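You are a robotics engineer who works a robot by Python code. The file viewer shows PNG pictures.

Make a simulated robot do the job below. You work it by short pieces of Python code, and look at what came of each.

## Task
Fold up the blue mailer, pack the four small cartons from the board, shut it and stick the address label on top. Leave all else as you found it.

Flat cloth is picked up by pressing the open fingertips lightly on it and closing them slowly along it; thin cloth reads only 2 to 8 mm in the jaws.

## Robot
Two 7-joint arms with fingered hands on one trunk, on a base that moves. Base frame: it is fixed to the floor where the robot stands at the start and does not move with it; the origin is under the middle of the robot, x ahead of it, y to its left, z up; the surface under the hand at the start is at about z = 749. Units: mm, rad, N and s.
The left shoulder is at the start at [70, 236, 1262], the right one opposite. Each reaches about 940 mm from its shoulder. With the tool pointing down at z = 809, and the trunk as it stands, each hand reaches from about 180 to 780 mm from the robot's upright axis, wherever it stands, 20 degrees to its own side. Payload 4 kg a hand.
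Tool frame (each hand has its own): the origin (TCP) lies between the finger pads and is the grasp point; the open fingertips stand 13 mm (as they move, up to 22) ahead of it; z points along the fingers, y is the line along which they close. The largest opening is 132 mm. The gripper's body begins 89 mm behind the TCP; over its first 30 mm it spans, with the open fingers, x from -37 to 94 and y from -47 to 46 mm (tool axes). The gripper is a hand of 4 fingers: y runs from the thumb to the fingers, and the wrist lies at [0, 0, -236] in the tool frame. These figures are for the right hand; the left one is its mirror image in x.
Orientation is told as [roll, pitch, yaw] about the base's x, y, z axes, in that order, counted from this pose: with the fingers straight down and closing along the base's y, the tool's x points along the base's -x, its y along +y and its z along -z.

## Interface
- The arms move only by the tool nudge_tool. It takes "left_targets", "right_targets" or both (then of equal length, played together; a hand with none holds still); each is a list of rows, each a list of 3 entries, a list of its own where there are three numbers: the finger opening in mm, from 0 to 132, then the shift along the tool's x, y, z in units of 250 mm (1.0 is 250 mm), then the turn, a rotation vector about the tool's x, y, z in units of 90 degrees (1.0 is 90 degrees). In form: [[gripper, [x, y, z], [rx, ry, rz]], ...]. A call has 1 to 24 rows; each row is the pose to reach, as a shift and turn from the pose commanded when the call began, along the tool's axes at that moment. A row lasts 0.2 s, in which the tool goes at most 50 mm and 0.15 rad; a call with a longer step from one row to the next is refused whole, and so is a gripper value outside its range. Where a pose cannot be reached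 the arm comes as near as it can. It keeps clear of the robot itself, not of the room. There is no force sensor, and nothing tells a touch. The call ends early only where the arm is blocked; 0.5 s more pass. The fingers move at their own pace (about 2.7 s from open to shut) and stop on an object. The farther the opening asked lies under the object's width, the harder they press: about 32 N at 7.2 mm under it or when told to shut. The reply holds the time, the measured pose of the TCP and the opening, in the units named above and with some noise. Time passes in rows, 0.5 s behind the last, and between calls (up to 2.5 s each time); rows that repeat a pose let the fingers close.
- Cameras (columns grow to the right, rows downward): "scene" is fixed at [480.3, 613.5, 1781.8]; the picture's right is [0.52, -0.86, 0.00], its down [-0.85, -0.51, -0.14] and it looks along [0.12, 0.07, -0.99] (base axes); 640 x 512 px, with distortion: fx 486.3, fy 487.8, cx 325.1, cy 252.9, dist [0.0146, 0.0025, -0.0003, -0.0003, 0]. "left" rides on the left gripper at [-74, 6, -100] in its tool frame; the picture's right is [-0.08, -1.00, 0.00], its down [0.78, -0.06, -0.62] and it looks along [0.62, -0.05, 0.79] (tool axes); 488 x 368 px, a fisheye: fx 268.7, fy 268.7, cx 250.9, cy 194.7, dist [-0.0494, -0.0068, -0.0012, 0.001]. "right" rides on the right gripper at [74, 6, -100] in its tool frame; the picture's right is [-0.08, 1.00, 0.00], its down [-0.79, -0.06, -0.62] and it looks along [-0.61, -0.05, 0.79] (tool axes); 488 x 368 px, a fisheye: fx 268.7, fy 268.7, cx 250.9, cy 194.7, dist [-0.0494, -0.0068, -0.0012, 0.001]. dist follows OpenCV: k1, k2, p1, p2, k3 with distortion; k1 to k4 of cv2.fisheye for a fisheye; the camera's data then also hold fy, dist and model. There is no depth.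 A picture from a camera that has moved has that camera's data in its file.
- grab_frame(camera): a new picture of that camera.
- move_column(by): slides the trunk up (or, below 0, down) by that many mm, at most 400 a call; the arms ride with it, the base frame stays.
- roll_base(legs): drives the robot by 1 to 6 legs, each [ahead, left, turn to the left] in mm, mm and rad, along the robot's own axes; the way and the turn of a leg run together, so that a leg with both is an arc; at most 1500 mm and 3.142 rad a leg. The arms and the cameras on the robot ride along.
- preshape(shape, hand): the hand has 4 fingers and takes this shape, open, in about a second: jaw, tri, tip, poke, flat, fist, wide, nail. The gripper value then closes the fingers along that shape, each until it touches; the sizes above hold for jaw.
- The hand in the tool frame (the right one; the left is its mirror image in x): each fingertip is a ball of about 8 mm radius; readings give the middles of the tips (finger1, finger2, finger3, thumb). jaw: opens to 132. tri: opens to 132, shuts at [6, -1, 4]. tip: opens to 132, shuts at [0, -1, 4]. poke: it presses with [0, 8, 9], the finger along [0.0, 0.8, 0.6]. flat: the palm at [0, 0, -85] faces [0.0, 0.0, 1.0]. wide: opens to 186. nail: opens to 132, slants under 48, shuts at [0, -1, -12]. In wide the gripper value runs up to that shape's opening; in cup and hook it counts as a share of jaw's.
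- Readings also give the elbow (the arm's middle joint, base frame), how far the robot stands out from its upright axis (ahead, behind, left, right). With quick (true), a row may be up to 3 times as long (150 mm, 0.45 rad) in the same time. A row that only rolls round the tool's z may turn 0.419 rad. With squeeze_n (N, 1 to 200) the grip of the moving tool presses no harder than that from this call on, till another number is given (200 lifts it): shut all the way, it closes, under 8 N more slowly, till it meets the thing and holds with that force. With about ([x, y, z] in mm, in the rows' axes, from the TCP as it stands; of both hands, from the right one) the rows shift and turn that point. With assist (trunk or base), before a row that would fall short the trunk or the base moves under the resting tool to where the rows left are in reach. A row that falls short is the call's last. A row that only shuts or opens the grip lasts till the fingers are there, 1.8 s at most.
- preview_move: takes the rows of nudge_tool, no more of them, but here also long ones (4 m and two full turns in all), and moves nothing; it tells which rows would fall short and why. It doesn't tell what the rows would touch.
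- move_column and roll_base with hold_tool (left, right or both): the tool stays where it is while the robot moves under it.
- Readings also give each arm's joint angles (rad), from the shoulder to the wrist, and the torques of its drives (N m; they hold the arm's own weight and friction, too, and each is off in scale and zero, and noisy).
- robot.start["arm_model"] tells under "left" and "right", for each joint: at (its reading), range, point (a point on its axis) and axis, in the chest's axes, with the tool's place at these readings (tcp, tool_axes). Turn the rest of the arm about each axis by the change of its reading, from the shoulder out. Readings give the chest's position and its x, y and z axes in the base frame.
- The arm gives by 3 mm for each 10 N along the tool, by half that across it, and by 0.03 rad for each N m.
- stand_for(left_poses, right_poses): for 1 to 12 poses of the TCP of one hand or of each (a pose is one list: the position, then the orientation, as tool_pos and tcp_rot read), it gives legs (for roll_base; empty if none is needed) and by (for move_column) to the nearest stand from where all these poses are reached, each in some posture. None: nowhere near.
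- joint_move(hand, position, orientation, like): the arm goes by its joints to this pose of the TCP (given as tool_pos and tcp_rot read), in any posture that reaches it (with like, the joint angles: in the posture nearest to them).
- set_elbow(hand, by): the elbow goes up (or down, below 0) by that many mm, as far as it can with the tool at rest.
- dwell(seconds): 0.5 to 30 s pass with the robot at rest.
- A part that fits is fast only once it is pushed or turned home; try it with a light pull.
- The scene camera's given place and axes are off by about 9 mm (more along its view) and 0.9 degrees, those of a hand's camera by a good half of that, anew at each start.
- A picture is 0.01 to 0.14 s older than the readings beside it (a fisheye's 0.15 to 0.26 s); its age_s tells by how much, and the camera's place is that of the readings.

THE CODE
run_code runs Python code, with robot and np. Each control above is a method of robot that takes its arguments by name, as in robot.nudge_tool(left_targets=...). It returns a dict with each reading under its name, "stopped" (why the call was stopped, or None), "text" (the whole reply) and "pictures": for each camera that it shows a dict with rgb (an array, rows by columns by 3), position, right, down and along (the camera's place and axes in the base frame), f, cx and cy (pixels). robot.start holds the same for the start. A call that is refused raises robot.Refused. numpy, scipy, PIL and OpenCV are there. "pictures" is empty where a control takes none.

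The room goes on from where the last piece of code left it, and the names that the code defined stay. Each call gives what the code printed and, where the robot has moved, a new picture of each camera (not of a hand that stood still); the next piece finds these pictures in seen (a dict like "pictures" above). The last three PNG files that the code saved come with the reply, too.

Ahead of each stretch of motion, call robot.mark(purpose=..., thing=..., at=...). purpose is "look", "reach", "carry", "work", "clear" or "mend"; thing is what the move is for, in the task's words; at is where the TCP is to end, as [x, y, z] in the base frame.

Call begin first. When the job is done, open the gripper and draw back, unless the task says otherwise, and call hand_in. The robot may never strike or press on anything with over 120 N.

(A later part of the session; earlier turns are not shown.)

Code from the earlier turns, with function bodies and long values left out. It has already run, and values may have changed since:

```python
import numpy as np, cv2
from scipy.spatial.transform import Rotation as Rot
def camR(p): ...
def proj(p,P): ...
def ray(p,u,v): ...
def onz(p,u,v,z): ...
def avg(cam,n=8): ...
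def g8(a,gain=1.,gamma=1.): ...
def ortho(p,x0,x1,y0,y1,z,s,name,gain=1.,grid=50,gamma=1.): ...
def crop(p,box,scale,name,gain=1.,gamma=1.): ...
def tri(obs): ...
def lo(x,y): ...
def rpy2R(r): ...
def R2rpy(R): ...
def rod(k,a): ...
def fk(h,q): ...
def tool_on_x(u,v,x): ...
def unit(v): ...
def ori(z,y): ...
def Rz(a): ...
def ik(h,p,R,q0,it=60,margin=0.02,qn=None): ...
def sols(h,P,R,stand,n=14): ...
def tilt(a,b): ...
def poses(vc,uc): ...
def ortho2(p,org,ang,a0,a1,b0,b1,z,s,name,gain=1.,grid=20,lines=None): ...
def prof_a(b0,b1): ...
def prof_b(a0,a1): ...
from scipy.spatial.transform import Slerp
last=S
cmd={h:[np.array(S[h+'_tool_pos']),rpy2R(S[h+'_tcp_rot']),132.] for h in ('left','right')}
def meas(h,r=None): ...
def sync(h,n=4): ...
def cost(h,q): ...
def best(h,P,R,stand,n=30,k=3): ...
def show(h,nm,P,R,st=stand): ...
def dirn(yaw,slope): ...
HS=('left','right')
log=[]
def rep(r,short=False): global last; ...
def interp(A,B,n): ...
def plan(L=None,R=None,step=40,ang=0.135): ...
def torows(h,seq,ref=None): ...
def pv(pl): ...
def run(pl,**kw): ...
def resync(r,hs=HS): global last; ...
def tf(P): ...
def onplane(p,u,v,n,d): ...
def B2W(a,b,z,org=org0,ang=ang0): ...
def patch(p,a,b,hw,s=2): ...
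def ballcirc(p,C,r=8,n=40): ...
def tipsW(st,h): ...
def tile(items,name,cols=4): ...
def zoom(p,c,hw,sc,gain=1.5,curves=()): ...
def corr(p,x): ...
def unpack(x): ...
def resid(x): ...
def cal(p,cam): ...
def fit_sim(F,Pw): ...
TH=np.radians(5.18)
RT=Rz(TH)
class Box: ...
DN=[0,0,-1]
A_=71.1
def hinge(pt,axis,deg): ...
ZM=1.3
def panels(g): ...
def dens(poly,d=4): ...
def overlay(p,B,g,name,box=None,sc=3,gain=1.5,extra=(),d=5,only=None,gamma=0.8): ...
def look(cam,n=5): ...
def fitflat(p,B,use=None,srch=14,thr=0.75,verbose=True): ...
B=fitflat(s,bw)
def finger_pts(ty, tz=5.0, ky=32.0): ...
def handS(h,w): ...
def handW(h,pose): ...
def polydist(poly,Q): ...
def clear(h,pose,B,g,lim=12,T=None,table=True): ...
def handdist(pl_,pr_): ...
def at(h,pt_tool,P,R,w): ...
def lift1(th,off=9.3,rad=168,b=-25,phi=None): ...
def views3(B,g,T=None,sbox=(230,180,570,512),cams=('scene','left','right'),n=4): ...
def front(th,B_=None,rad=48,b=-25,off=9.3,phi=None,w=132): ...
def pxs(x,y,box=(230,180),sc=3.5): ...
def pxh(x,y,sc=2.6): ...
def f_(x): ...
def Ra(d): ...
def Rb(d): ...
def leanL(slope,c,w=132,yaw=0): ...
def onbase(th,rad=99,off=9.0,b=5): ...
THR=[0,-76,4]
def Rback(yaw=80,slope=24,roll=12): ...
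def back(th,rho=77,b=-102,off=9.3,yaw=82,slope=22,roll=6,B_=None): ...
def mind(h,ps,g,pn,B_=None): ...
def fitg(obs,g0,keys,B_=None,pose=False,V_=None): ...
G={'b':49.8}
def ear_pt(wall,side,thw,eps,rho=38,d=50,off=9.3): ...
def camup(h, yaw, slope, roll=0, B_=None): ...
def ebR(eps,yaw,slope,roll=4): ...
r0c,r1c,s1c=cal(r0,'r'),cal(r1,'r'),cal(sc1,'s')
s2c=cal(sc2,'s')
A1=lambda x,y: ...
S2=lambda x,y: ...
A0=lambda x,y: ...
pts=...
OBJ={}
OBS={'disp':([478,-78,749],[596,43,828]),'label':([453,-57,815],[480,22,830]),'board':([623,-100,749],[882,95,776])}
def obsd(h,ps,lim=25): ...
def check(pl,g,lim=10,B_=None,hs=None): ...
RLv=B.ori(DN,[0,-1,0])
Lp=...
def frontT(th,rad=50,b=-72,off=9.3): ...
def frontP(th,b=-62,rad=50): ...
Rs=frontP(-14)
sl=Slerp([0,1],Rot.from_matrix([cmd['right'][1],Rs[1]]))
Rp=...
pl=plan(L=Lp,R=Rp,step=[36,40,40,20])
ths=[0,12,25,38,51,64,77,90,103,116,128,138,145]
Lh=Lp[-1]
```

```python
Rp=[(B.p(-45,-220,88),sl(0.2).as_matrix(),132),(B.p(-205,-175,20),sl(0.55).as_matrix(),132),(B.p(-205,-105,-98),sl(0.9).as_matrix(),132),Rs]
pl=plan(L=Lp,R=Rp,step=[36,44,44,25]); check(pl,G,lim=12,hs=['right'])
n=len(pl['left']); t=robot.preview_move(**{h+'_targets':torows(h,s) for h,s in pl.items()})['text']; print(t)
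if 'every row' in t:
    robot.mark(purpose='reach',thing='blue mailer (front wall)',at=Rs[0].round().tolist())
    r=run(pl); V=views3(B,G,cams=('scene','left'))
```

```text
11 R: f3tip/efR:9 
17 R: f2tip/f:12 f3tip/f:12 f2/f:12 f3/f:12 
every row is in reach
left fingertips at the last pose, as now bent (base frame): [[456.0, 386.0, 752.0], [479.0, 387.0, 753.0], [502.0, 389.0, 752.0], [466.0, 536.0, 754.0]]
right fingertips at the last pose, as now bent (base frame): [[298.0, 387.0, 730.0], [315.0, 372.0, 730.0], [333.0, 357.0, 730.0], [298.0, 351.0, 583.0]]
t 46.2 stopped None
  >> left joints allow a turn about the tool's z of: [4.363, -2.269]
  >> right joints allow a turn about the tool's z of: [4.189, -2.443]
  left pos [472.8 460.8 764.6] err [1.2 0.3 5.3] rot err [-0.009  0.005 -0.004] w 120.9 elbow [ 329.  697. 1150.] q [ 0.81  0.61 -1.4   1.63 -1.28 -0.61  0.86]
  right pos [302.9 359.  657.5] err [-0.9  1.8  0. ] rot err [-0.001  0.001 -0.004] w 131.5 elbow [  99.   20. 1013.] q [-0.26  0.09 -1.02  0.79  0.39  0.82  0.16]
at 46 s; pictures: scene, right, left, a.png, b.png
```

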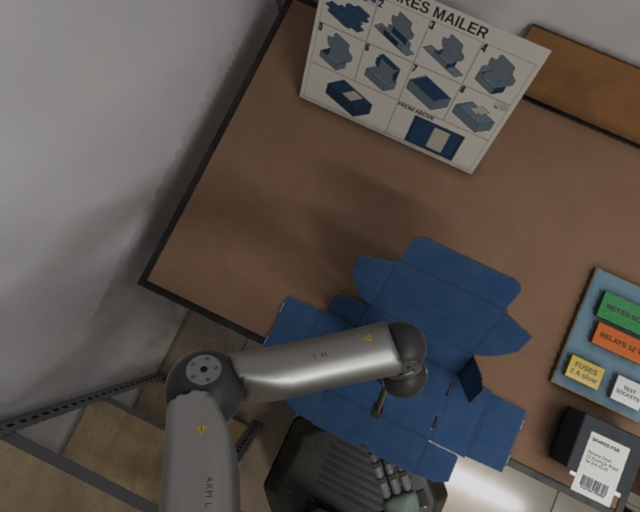

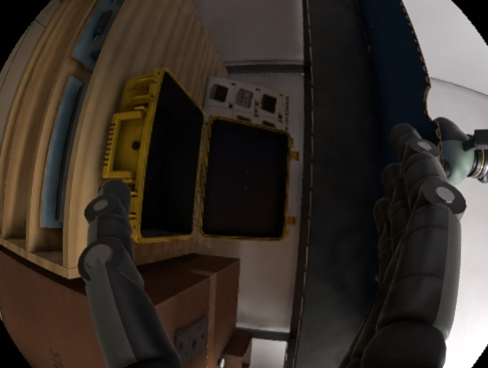

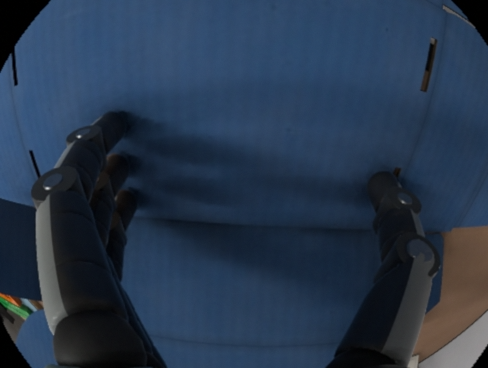

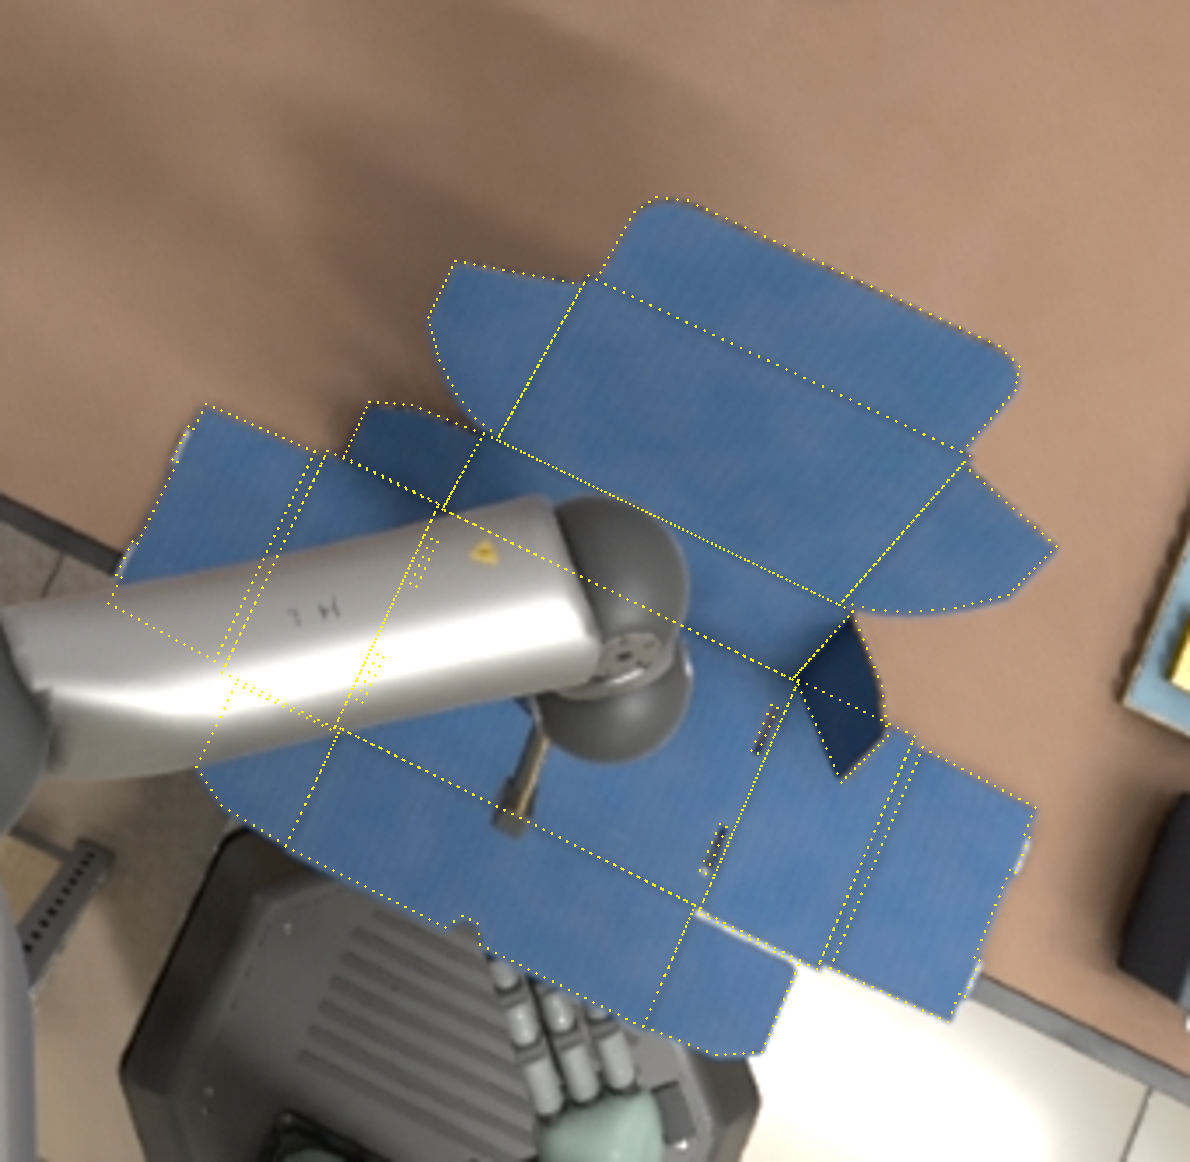

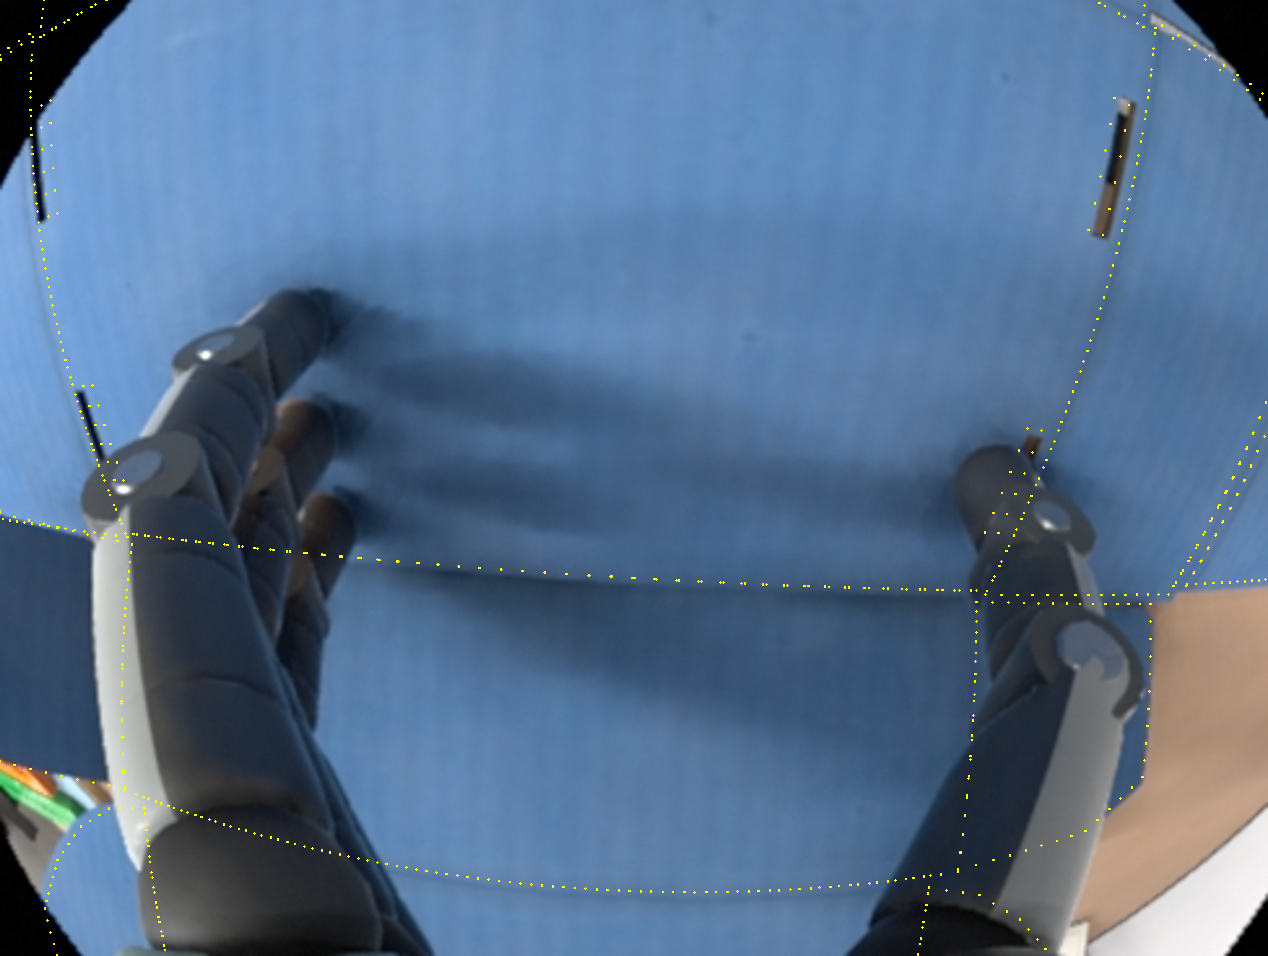

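```python
path=[frontP(t) for t in ths]
robot.mark(purpose='work',thing='blue mailer (front wall)',at=path[-1][0].round().tolist())
pl=plan(R=path,step=20); pv(pl); r=run(pl); print(r['right_joint torques'])
Vh={'scene':look('scene',3),'left':look('left',3)}
r=robot.dwell(seconds=3); last=r; print(r['right_joint torques'])
r=run(plan(R=[frontP(t,b=bb) for t,bb in ((128,-62),(108,-66),(88,-72),(68,-80),(48,-88))],step=24)); print(r['right_joint torques'])
V=views3(B,{**G,'f':68},cams=('scene','right'))
overlay(Vh['left'],B,{**G,'f':145},'c.png',sc=2.6)
```

```text
13 rows; every row is in reach
right fingertips at the last pose, as now bent (base frame): [[379.0, 394.0, 788.0], [397.0, 379.0, 788.0], [415.0, 365.0, 788.0], [323.0, 290.0, 693.0]]
t 49.3 stopped None
  >> right joints allow a turn about the tool's z of: [2.443, -4.189]
  left pos [475.9 458.8 764.2] err [ 4.3 -1.7  4.9] rot err [-0.007 -0.005  0.004] w 120.4 elbow [ 332.  697. 1148.] q [ 0.81  0.61 -1.4   1.64 -1.27 -0.62  0.86]
  right pos [356.3 333.4 747.9] err [-2.   1.3  4.7] rot err [ 0.007 -0.015  0.004] w 131.9 elbow [ 110.  -92. 1036.] q [-0.27  0.43 -1.03  1.86  0.28 -0.64  0.04]
[0.28, 1.02, 0.87, 9.0, 0.77, 0.18, 0.46]
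[0.91, 0.05, 0.61, 9.63, 0.79, 0.66, 0.4]
t 54.2 stopped None
  >> right joints allow a turn about the tool's z of: [3.665, -3.665]
  left pos [473.3 460.7 764.9] err [1.7 0.2 5.6] rot err [-0.009 -0.002  0.003] w 121.5 elbow [ 327.  697. 1148.] q [ 0.81  0.61 -1.4   1.64 -1.27 -0.62  0.86]
  right pos [304.6 323.2 715. ] err [0.9 1.1 1.1] rot err [ 0.002 -0.004  0.001] w 131.6 elbow [  81.  -93. 1041.] q [-0.37  0.42 -1.09  1.44  0.4   0.31  0.11]
[-4.09, 0.93, -1.31, 8.64, 0.22, 0.76, 0.38]
at 54 s; pictures: scene, right, a.png, b.png, c.png
```

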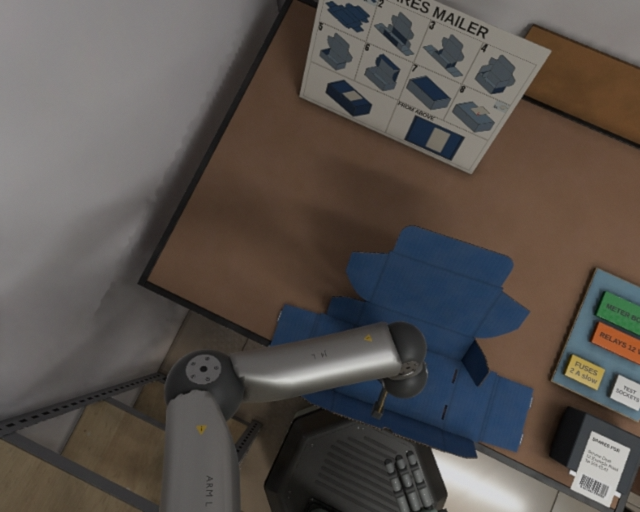

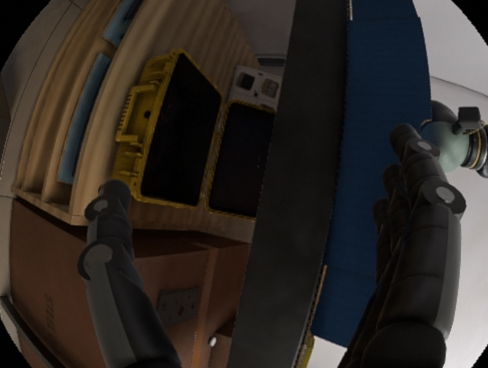

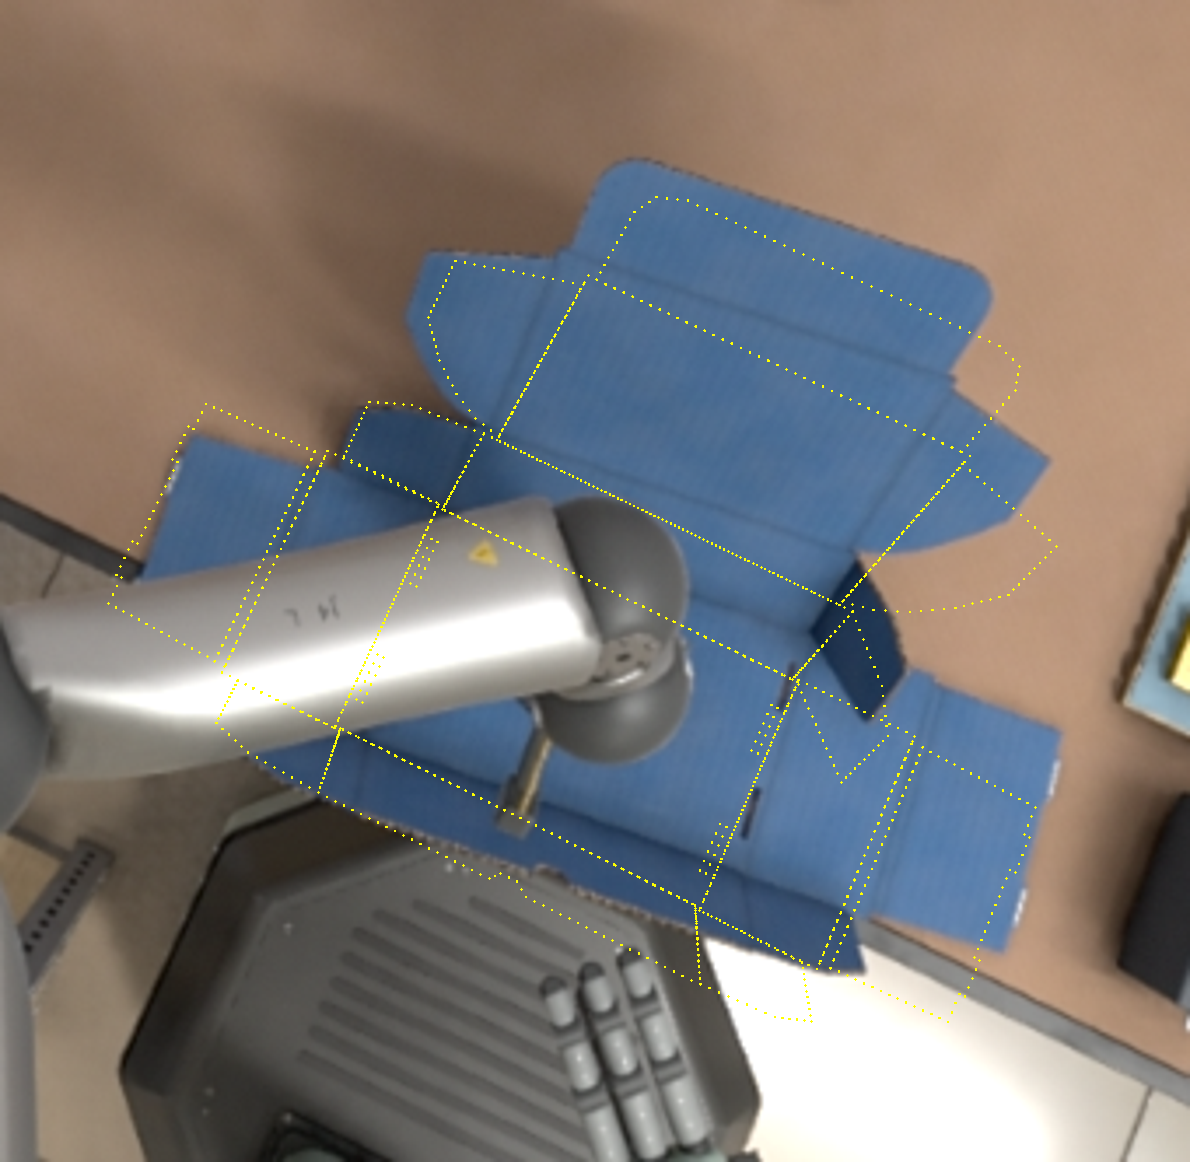

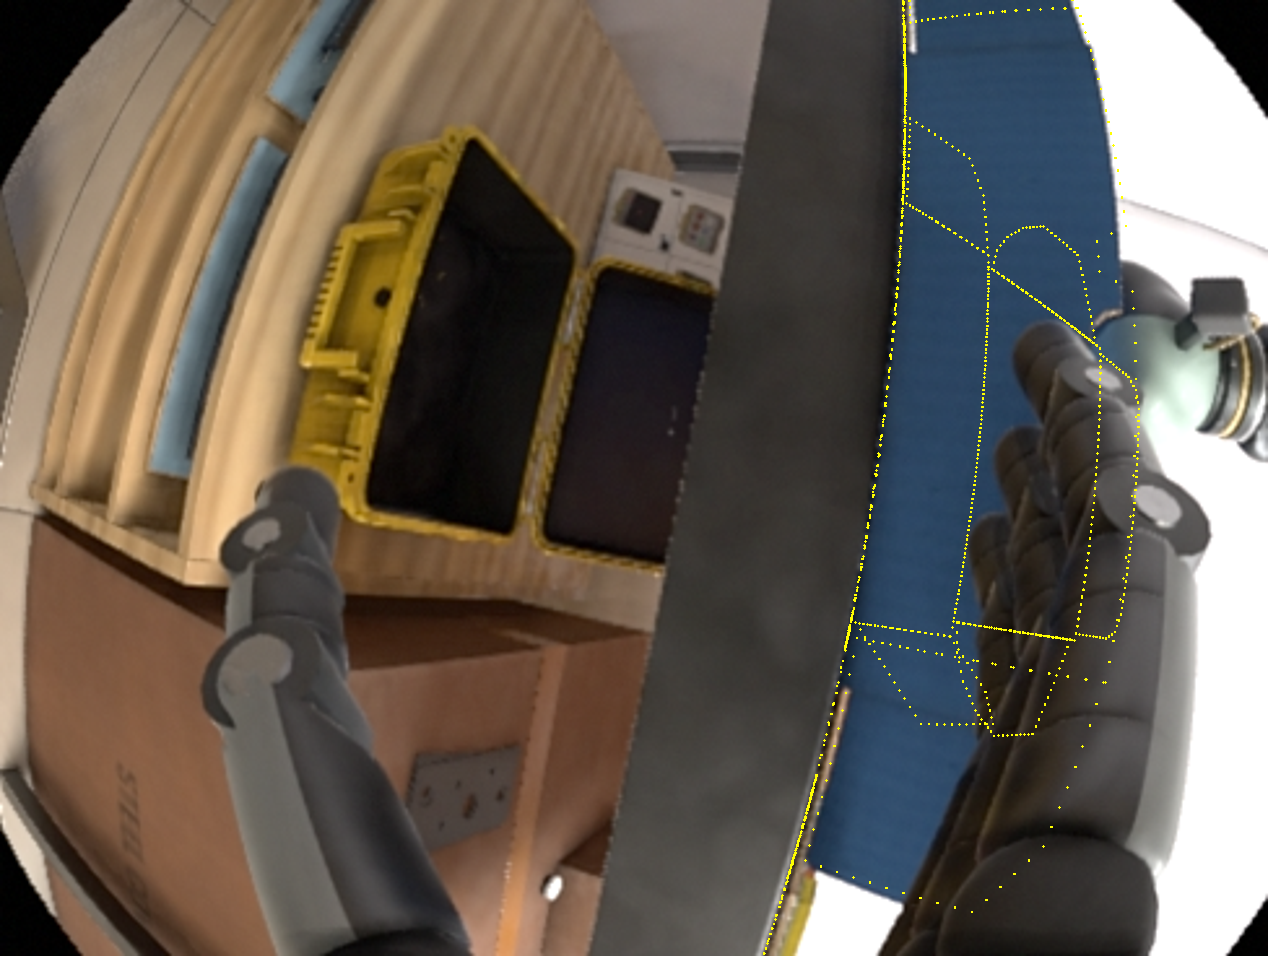

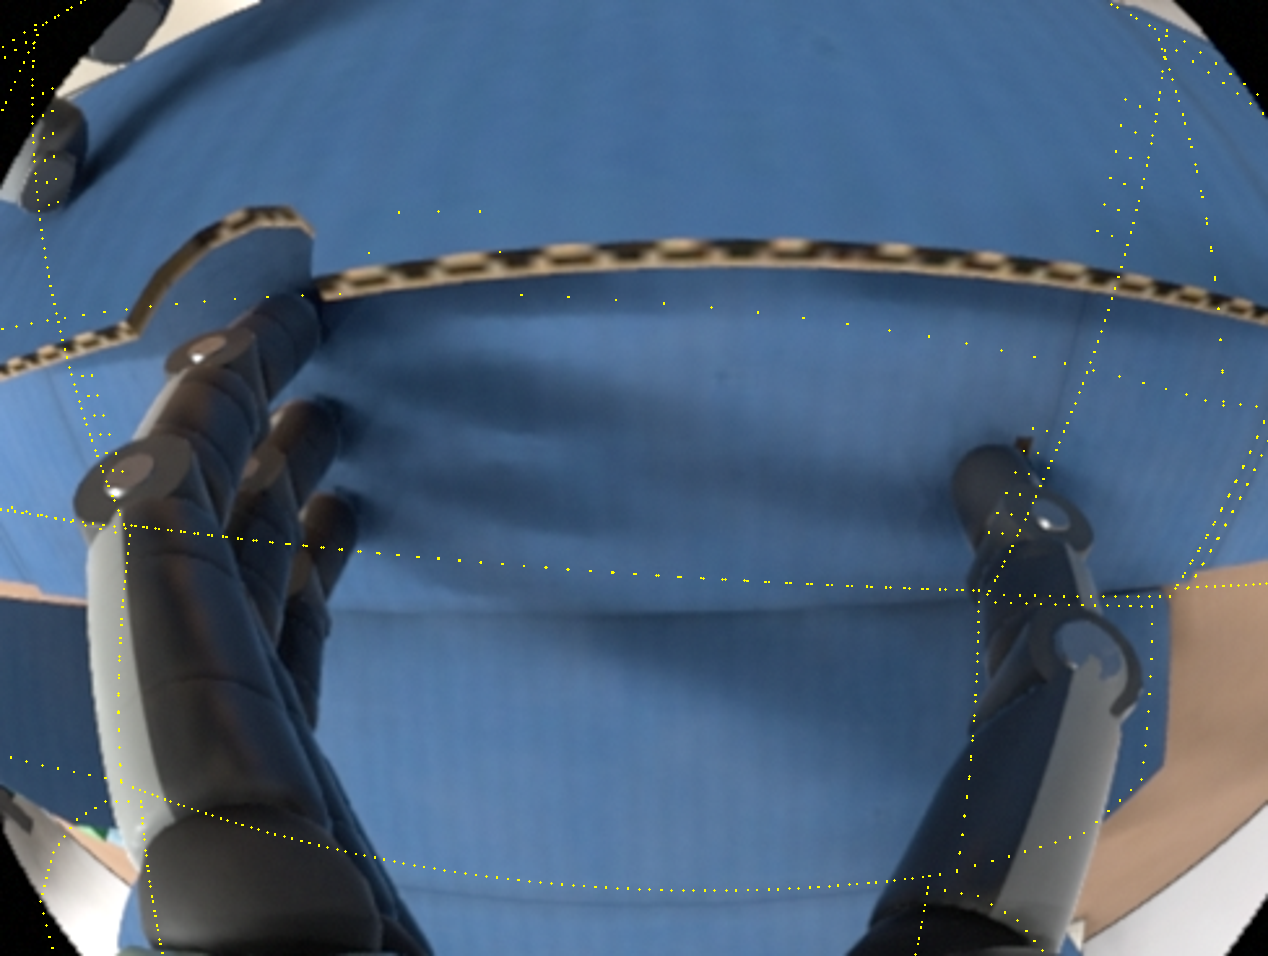

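```python
print(log[-2]['left_fingertips'],log[-2]['right_fingertips'],last['left_fingertips'])
obs_=[('scene','iR',2,pxs(1061,732)),('scene','iR',-1,pxs(1004,952)),('scene','iL',2,pxs(192,434)),('scene','slot1R',None,pxs(751,813)),('scene','wR',5,pxs(1050,461)),('scene','wL',5,pxs(430,252)),('scene','efR',2,pxs(865,972)),('right','f',2,pxh(1088,44)),('scene','ebR',1,pxs(867,721))]
G,B=fitg(obs_,{**G,'f':68},['b','f','ebR'],pose=True)
overlay(V['scene'],B,G,'a.png',box=(230,200,570,500),sc=4); overlay(V['right'],B,G,'b.png',sc=2.6,only=('f','efR','efL','base'))
```

```text
[[-23.3, 69.0, 4.5], [-0.3, 68.0, 5.2], [23.2, 67.7, 4.3], [-0.6, -70.6, 4.2]] [[23.4, 74.1, 5.2], [0.3, 74.9, 4.7], [-22.4, 80.4, 2.5], [0.1, -76.1, 2.7]] [[-23.3, 69.0, 4.5], [-0.3, 68.1, 5.8], [23.3, 67.5, 5.5], [0.0, -68.7, 4.0]]
{'b': 47.0, 'ebR': 58.5, 'f': 68.0} res [ 0.2 -0.5 -0.6  0.3  0.7 -0.3 -0.2 -0.4  0.  -0.5 -0.6 -0.1  0.8 -0.4
 -0.2 -0.3  0.3  1.9]
pose [495.9 378.7 749.3] 12.0
at 54 s; pictures: a.png, b.png
```

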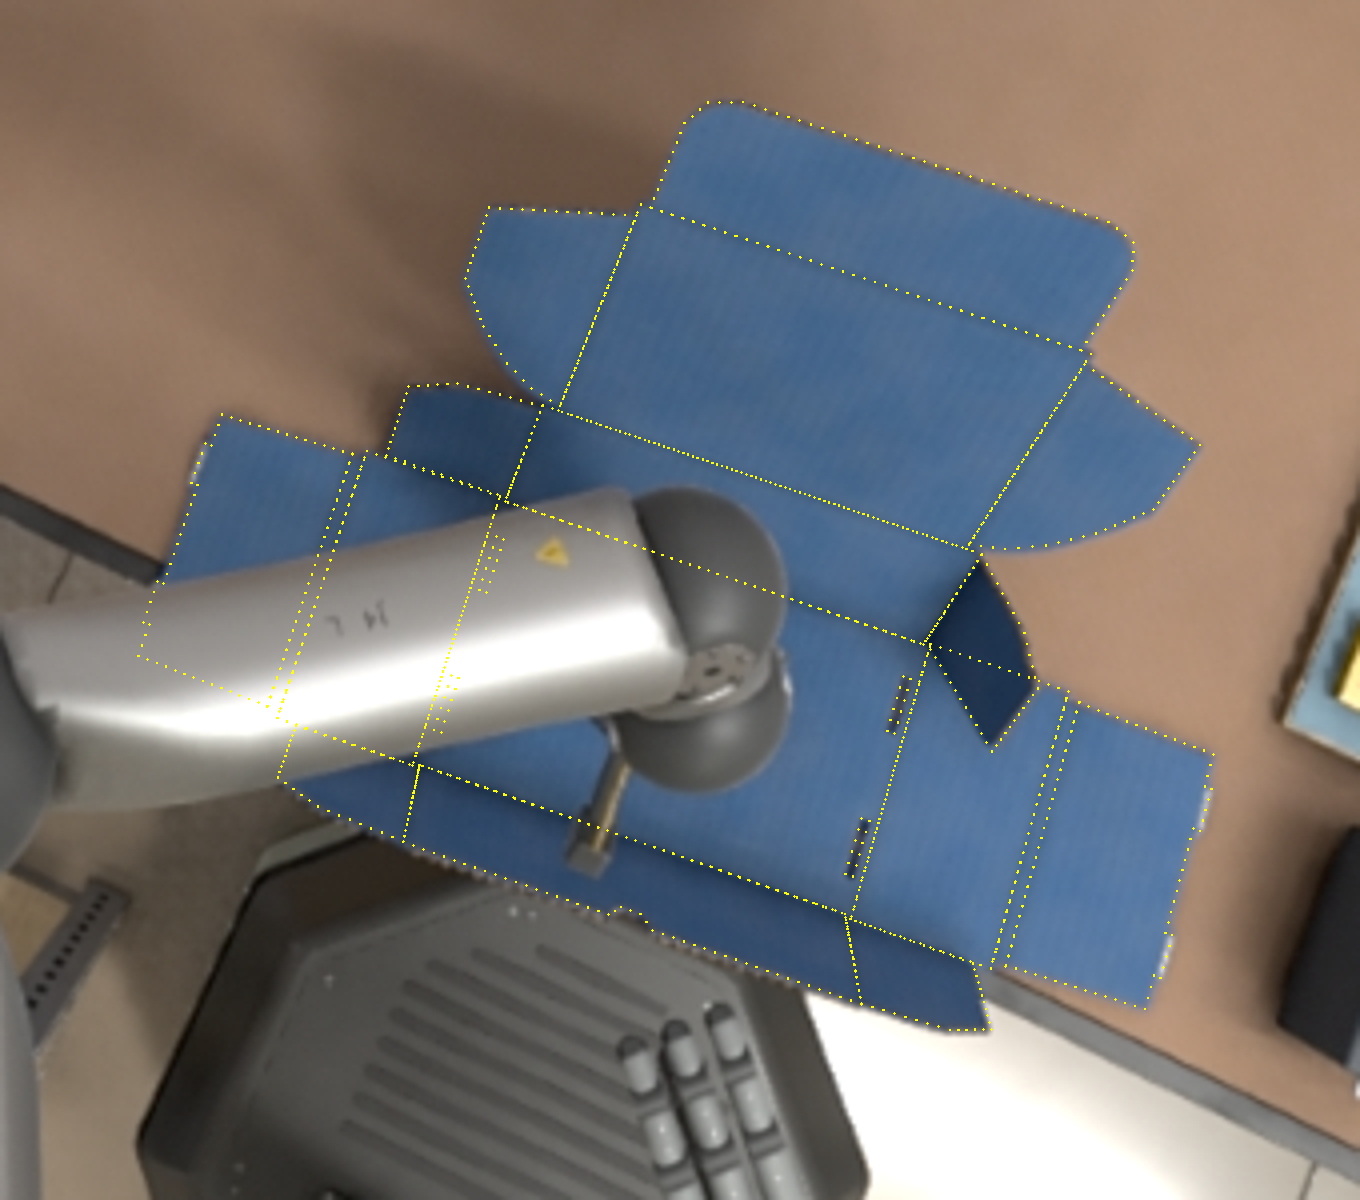

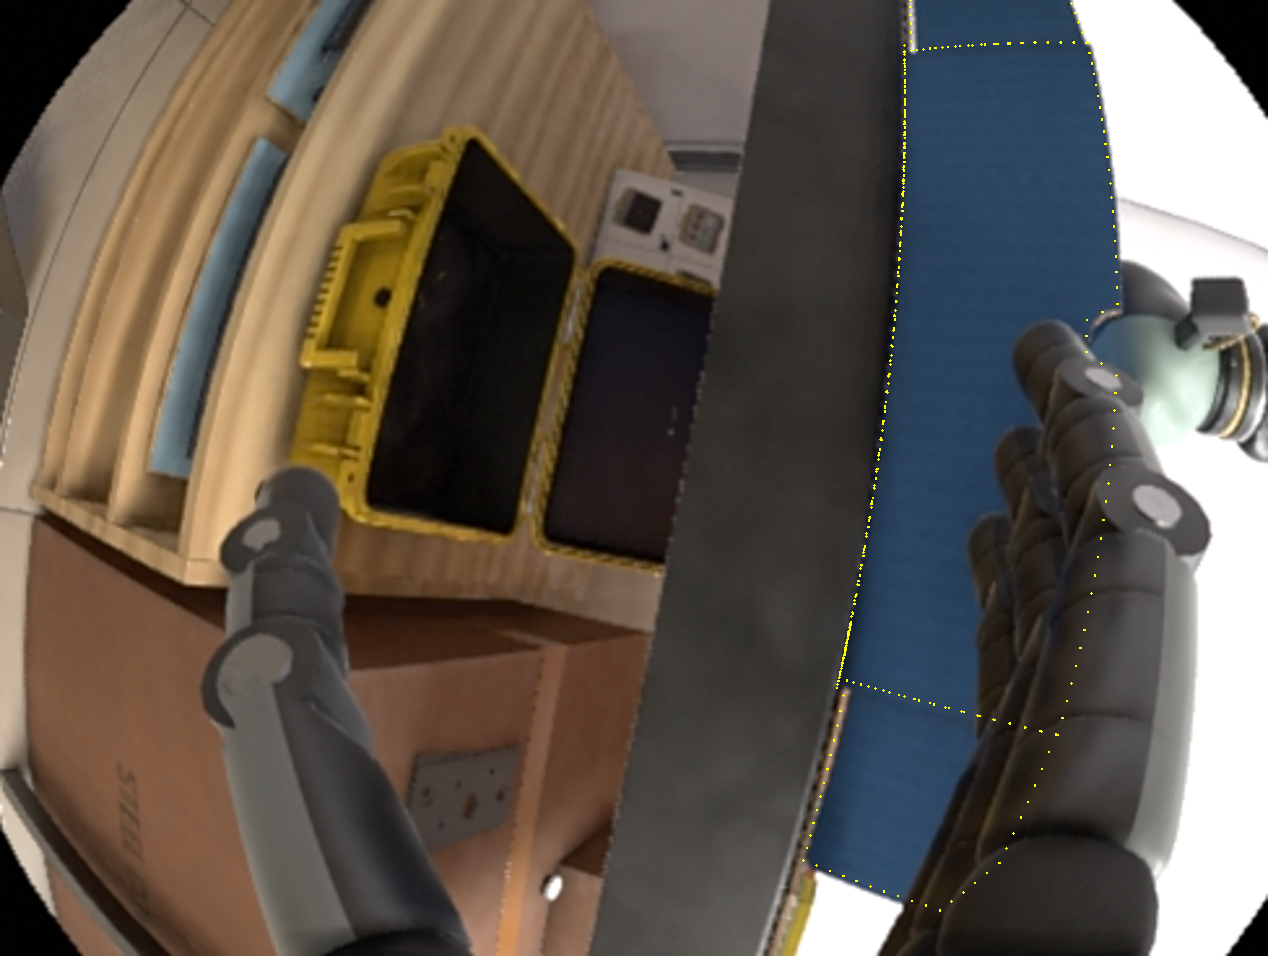

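```python
g2=fitg([('left','f',3,pxh(322,288)),('left','f',6,pxh(132,330))],{**G,'f':135},['f'],V_=Vh)
overlay(Vh['left'],B,g2,'a.png',sc=2.6,only=('f','efR','efL','base','b')); overlay(Vh['scene'],B,g2,'b.png',box=(230,200,570,500),sc=4)
rr=[x for x in log if x['time_s']==49.3][0]; print(B.inv(tipsW(rr,'right')).round(1), B.inv(tipsW(rr,'left')).round(1))
```

```text
{'b': 47.0, 'ebR': 58.5, 'f': 120.0} res [ 5.5 -4.4  6.9 -4.8]
[[ -87.5   -9.7   43. ]
 [ -73.   -27.7   44. ]
 [ -56.9  -43.8   49.5]
 [-163.2  -99.9  -53.2]] [[ -7.8 -33.1  10.8]
 [ 15.2 -34.9  10.2]
 [ 38.5 -37.4  11.2]
 [ 31.3 102.8  10.2]]
at 54 s; pictures: a.png, b.png
```

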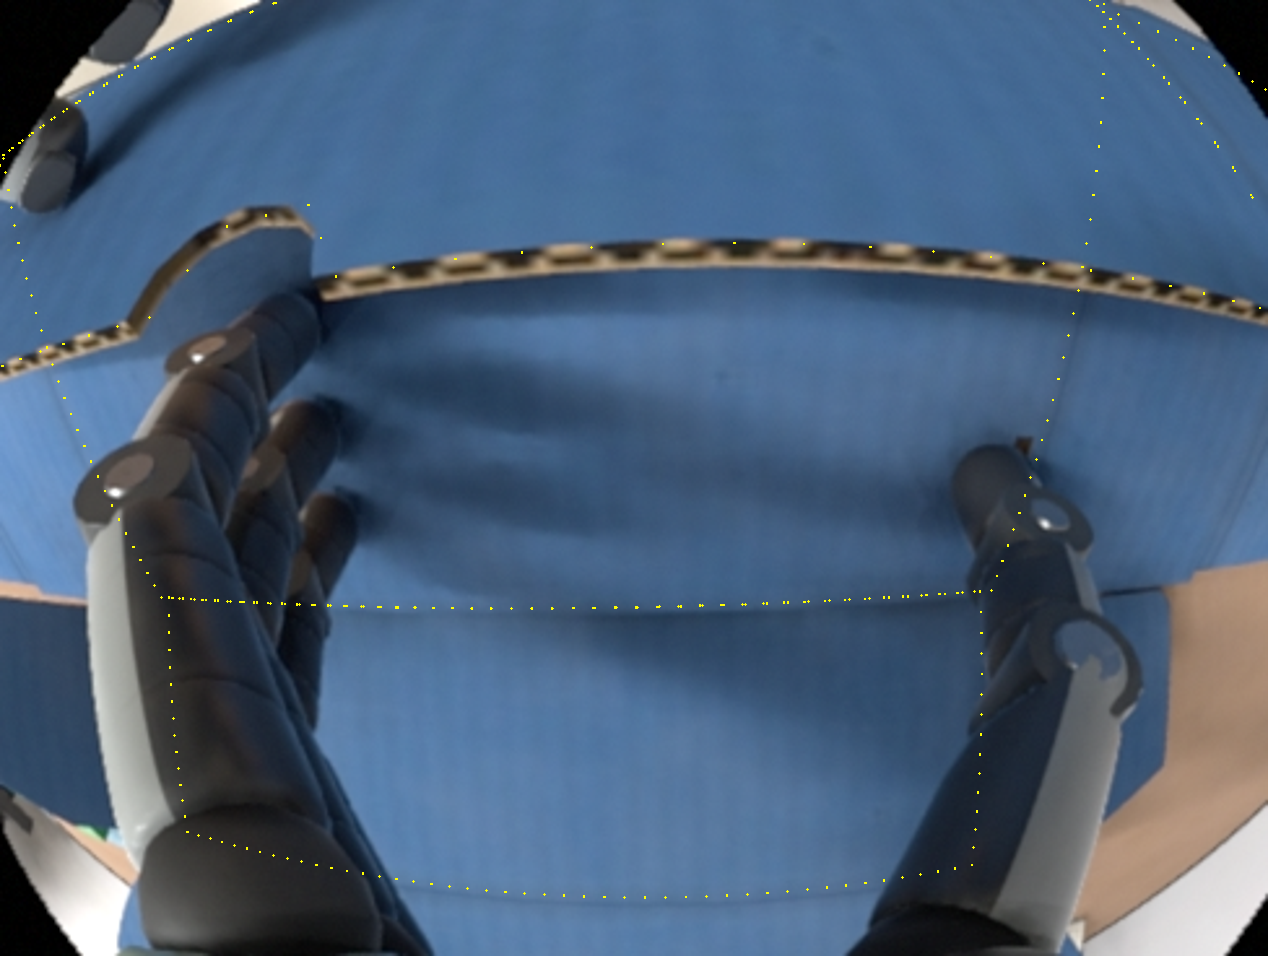

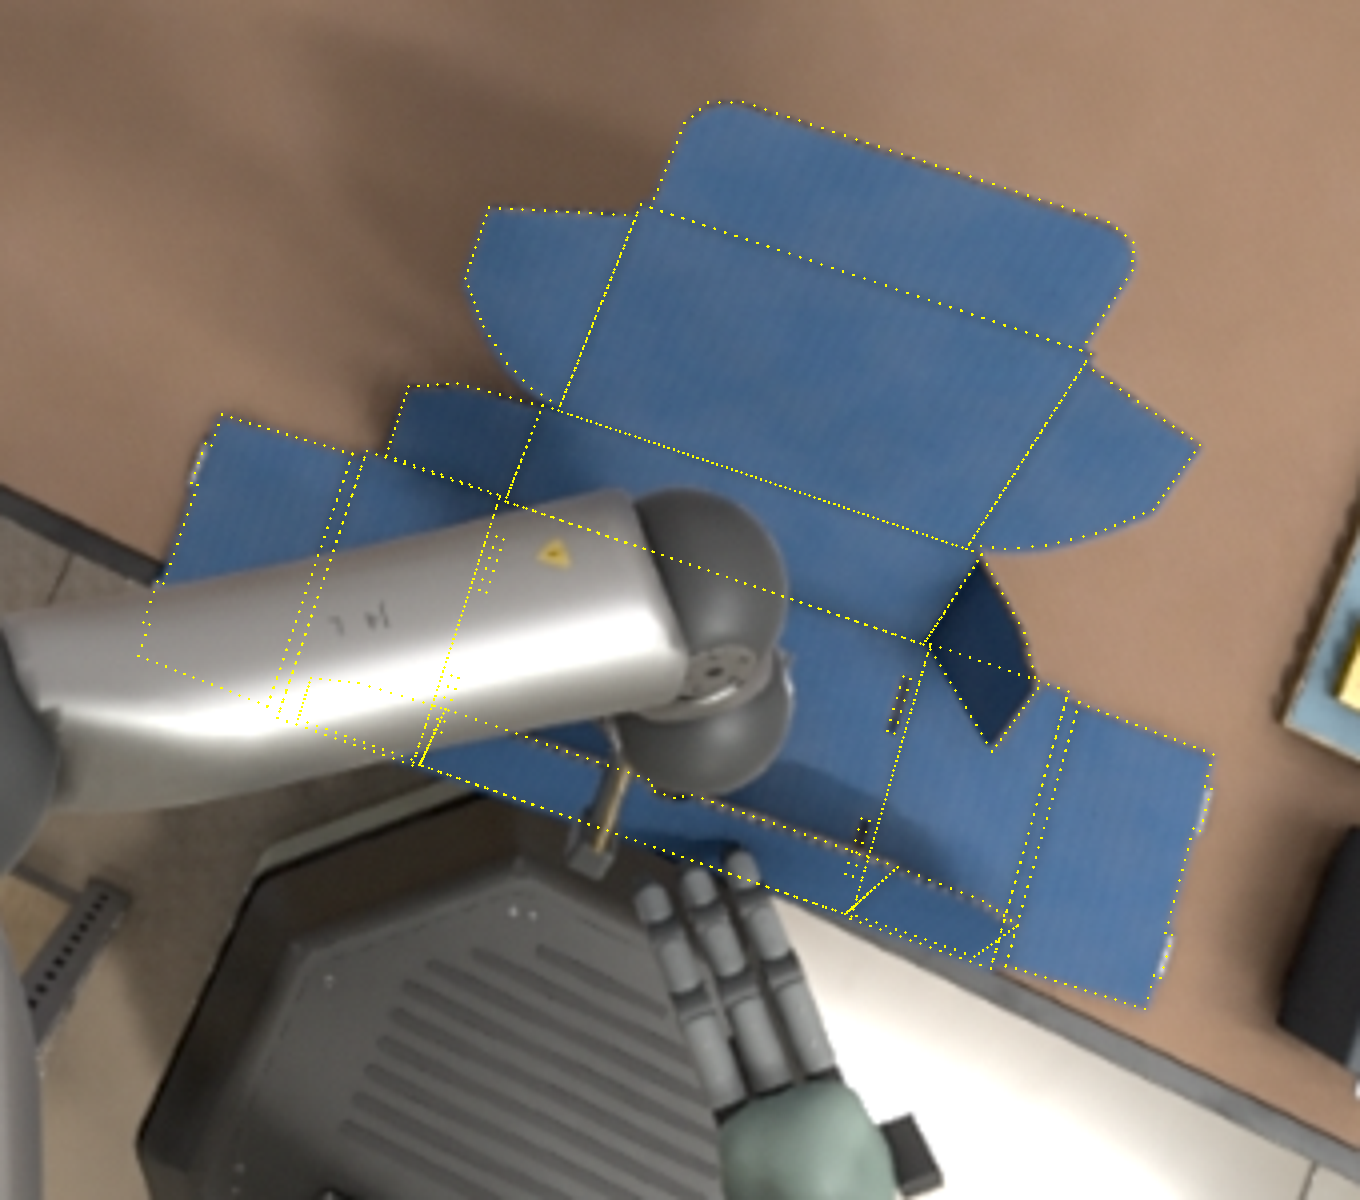

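```python
sA=look('scene',8); rA=look('right',4)
r=robot.dwell(seconds=8); last=r
sB=look('scene',8); rB=look('right',4)
def shift(p,q,c,hw=9,s=4,m=5):
    def pt(p,h):
        im=cv2.getRectSubPix(p['rgb'].astype(np.float32),(2*h+1,2*h+1),tuple(map(float,c))); return cv2.resize(im,None,fx=s*2,fy=s*2,interpolation=cv2.INTER_CUBIC)
    mm=cv2.matchTemplate(pt(q,hw+m),pt(p,hw),cv2.TM_CCOEFF_NORMED); _,mx,_,loc=cv2.minMaxLoc(mm); return (np.array(loc)/(2*s)-m).round(2),round(mx,3)
for nm,c in (('wing R',pxs(1050,461)),('tuck',pxs(985,285)),('ear fR',pxs(865,972)),('ear bR',pxs(867,721)),('side',pxs(1061,732))): print(nm,shift(sA,sB,c))
print('front wall in right cam',shift(rA,rB,pxh(1088,44)))
```

```text
wing R (array([0., 0.]), 1.0)
tuck (array([0., 0.]), 1.0)
ear fR (array([0., 0.]), 1.0)
ear bR (array([0., 0.]), 0.999)
side (array([0.  , 0.12]), 0.999)
front wall in right cam (array([ 0.25, -1.38]), 0.999)
at 62 s; pictures: scene
```

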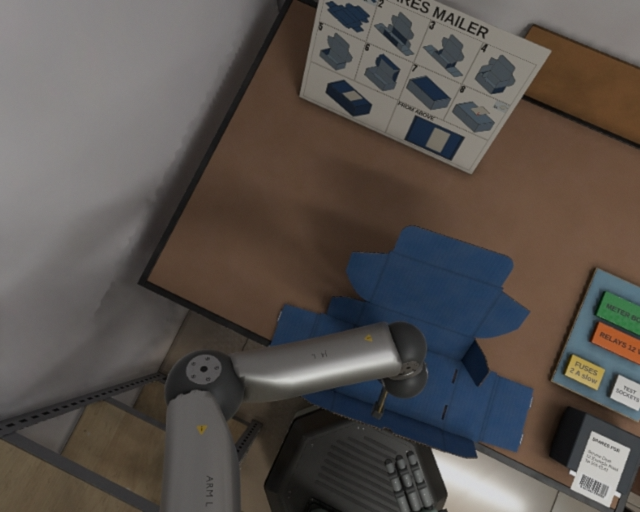

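```python
def carry(ps,B1,B2):
    Rr=B2.R@B1.R.T; return (B2.o+Rr@(ps[0]-B1.o),Rr@ps[1],ps[2])
bw2=Box(*(RT@[480.5,386,0])[:2],TH,749.3)
tgt=carry(tuple(cmd['left']),B,bw2)
print(clear('right',(*meas('right'),132),bw2,G,lim=30))
robot.mark(purpose='mend',thing='blue mailer',at=tgt[0].round().tolist())
r=run(plan(L=[tgt],step=4,ang=0.03))
s=look('scene'); V={'scene':s}
use=[(37,-111),(-38,-111),(65,-270),(-66,-270),(70,-192),(65,270),(37,272),(37,-272),(-38,-272),(70,192)]
B=fitflat(s,bw2,use=use,thr=0.7); overlay(s,B,G,'a.png',box=(230,200,570,500),sc=4)
```

```text
f3tip/f:15 f3/f:19 f3/efR:27 f3tip/efR:28
t 63.5 stopped None
  >> left joints allow a turn about the tool's z of: [4.189, -2.269]
  left pos [465.6 462.5 765.2] err [ 5.5 -2.2  5.9] rot err [-0.005 -0.013  0.008] w 121.0 elbow [ 324.  704. 1148.] q [ 0.81  0.63 -1.42  1.68 -1.26 -0.63  0.77]
  right pos [304.5 322.8 715. ] err [0.8 0.7 1.1] rot err [ 0.    -0.003  0.001] w 131.6 elbow [  81.  -93. 1041.] q [-0.37  0.42 -1.09  1.44  0.4   0.31  0.11]
fit 5 pts; table frame [486.9 377.1 749.3] ang 9.16 med res 0.41
at 63 s; pictures: scene, left, a.png
```

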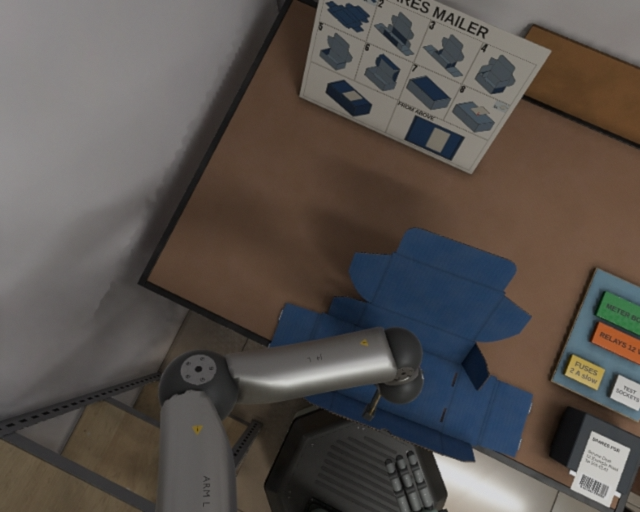

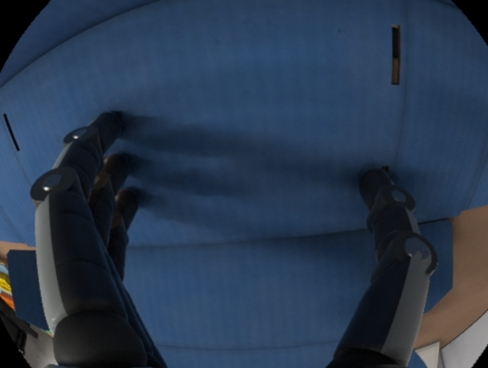

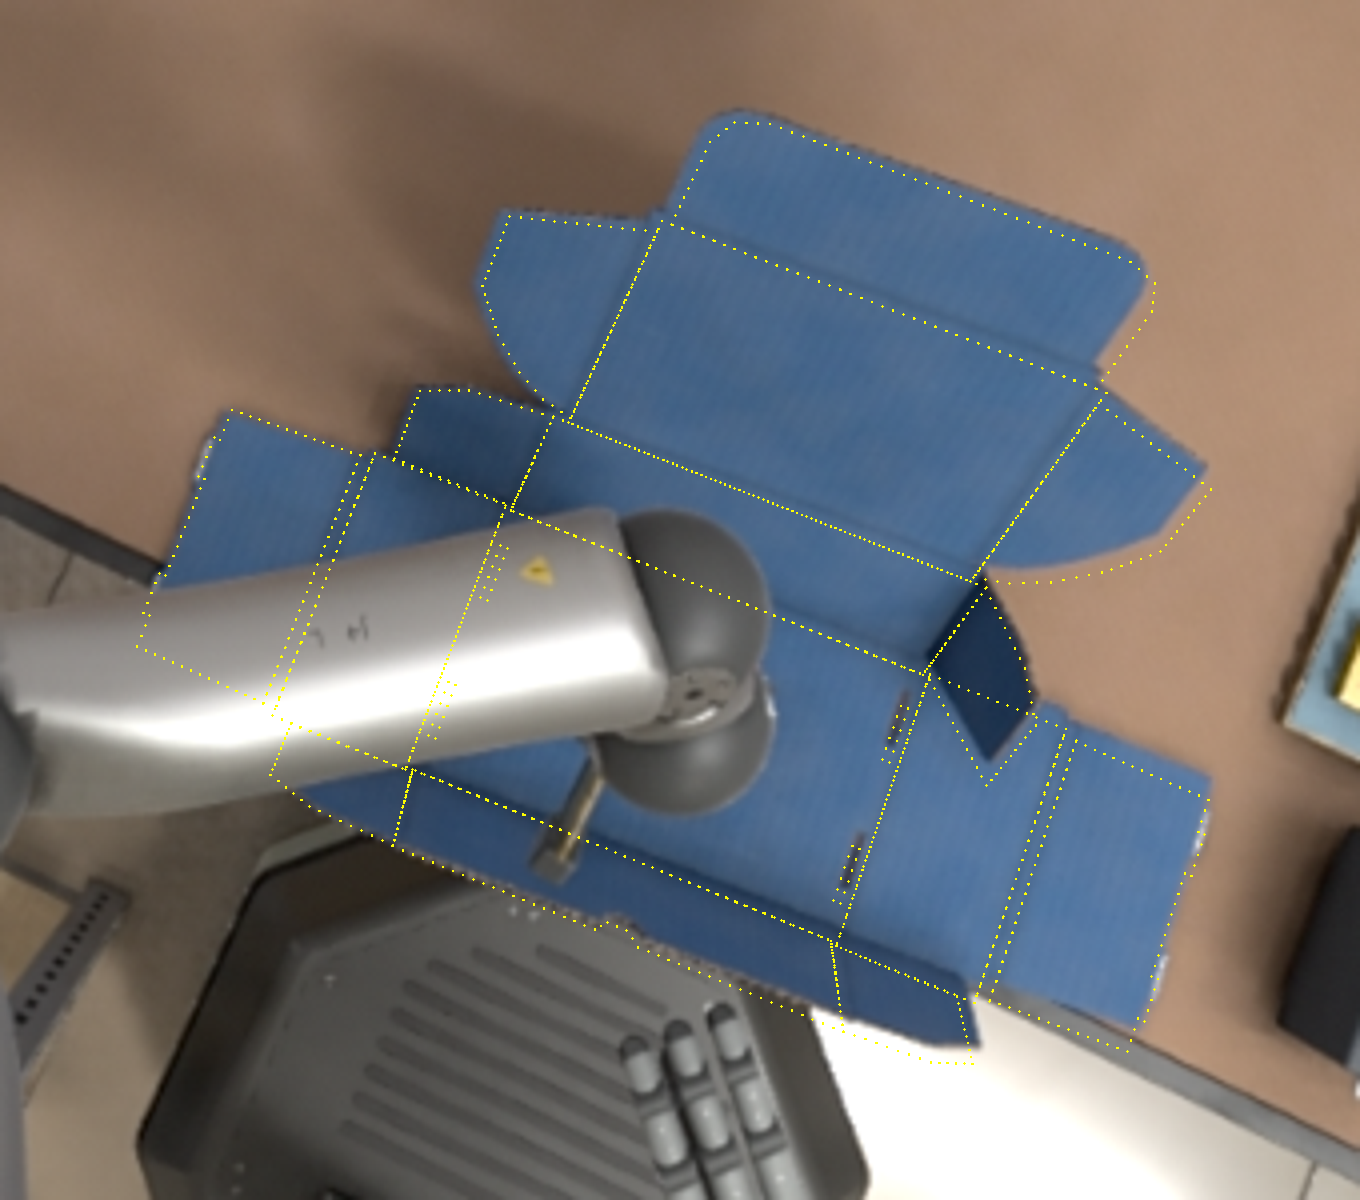

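```python
p4=lambda x,y:pxs(x,y,(230,200),4)
obs_=[('scene','iR',2,p4(1211,777)),('scene','iR',-1,p4(1140,1028)),('scene','iL',2,p4(226,412)),('scene','slot1R',None,p4(854,858)),('scene','slot0R',None,p4(901,719)),('scene','wR',5,p4(1207,466)),('scene','wL',5,p4(501,210)),('scene','efR',2,p4(982,1047))]
G,B=fitg(obs_,G,['b','f'],pose=True)
print(last['left_fingertips'],last['left_joint torques']); print(B.inv(tipsW(last,'left')).round(1))
for x in log[1:4]: print(x['time_s'],(tipsW(x,'left')[:,2]-749.3).round(1),x['left_joint torques'])
```

```text
{'b': 47.0, 'ebR': 58.5, 'f': 66.6} res [ 0.4 -0.4 -0.4  0.2  0.6 -0.1 -0.1  0.4 -0.6 -0.2  0.  -0.2 -0.1  0.2
  0.3  0.1]
pose [492.3 377.5 749.3] 10.63
[[-22.1, 70.2, 4.4], [1.0, 69.0, 4.6], [23.3, 67.5, 5.5], [0.1, -66.2, 5.0]] [9.56, 3.11, 0.73, 2.15, -1.9, 0.75, -0.21]
[[-19.1 -24.4  11.6]
 [  3.7 -28.1  11.7]
 [ 25.9 -31.2  11. ]
 [ 30.9 104.4  10.6]]
11.4 [10.  10.2 10.  13. ] [21.87, 4.14, 7.32, 1.93, 0.37, 0.04, -0.05]
12.8 [ 8.9  9.1  9.  10. ] [17.38, 1.62, 5.61, 3.1, 0.28, 0.65, -0.02]
14.8 [8.3 8.6 8.4 9.7] [17.14, 0.06, 5.56, 3.3, 0.74, 0.97, -0.04]
at 63 s; pictures: none, as the robot has not moved
```

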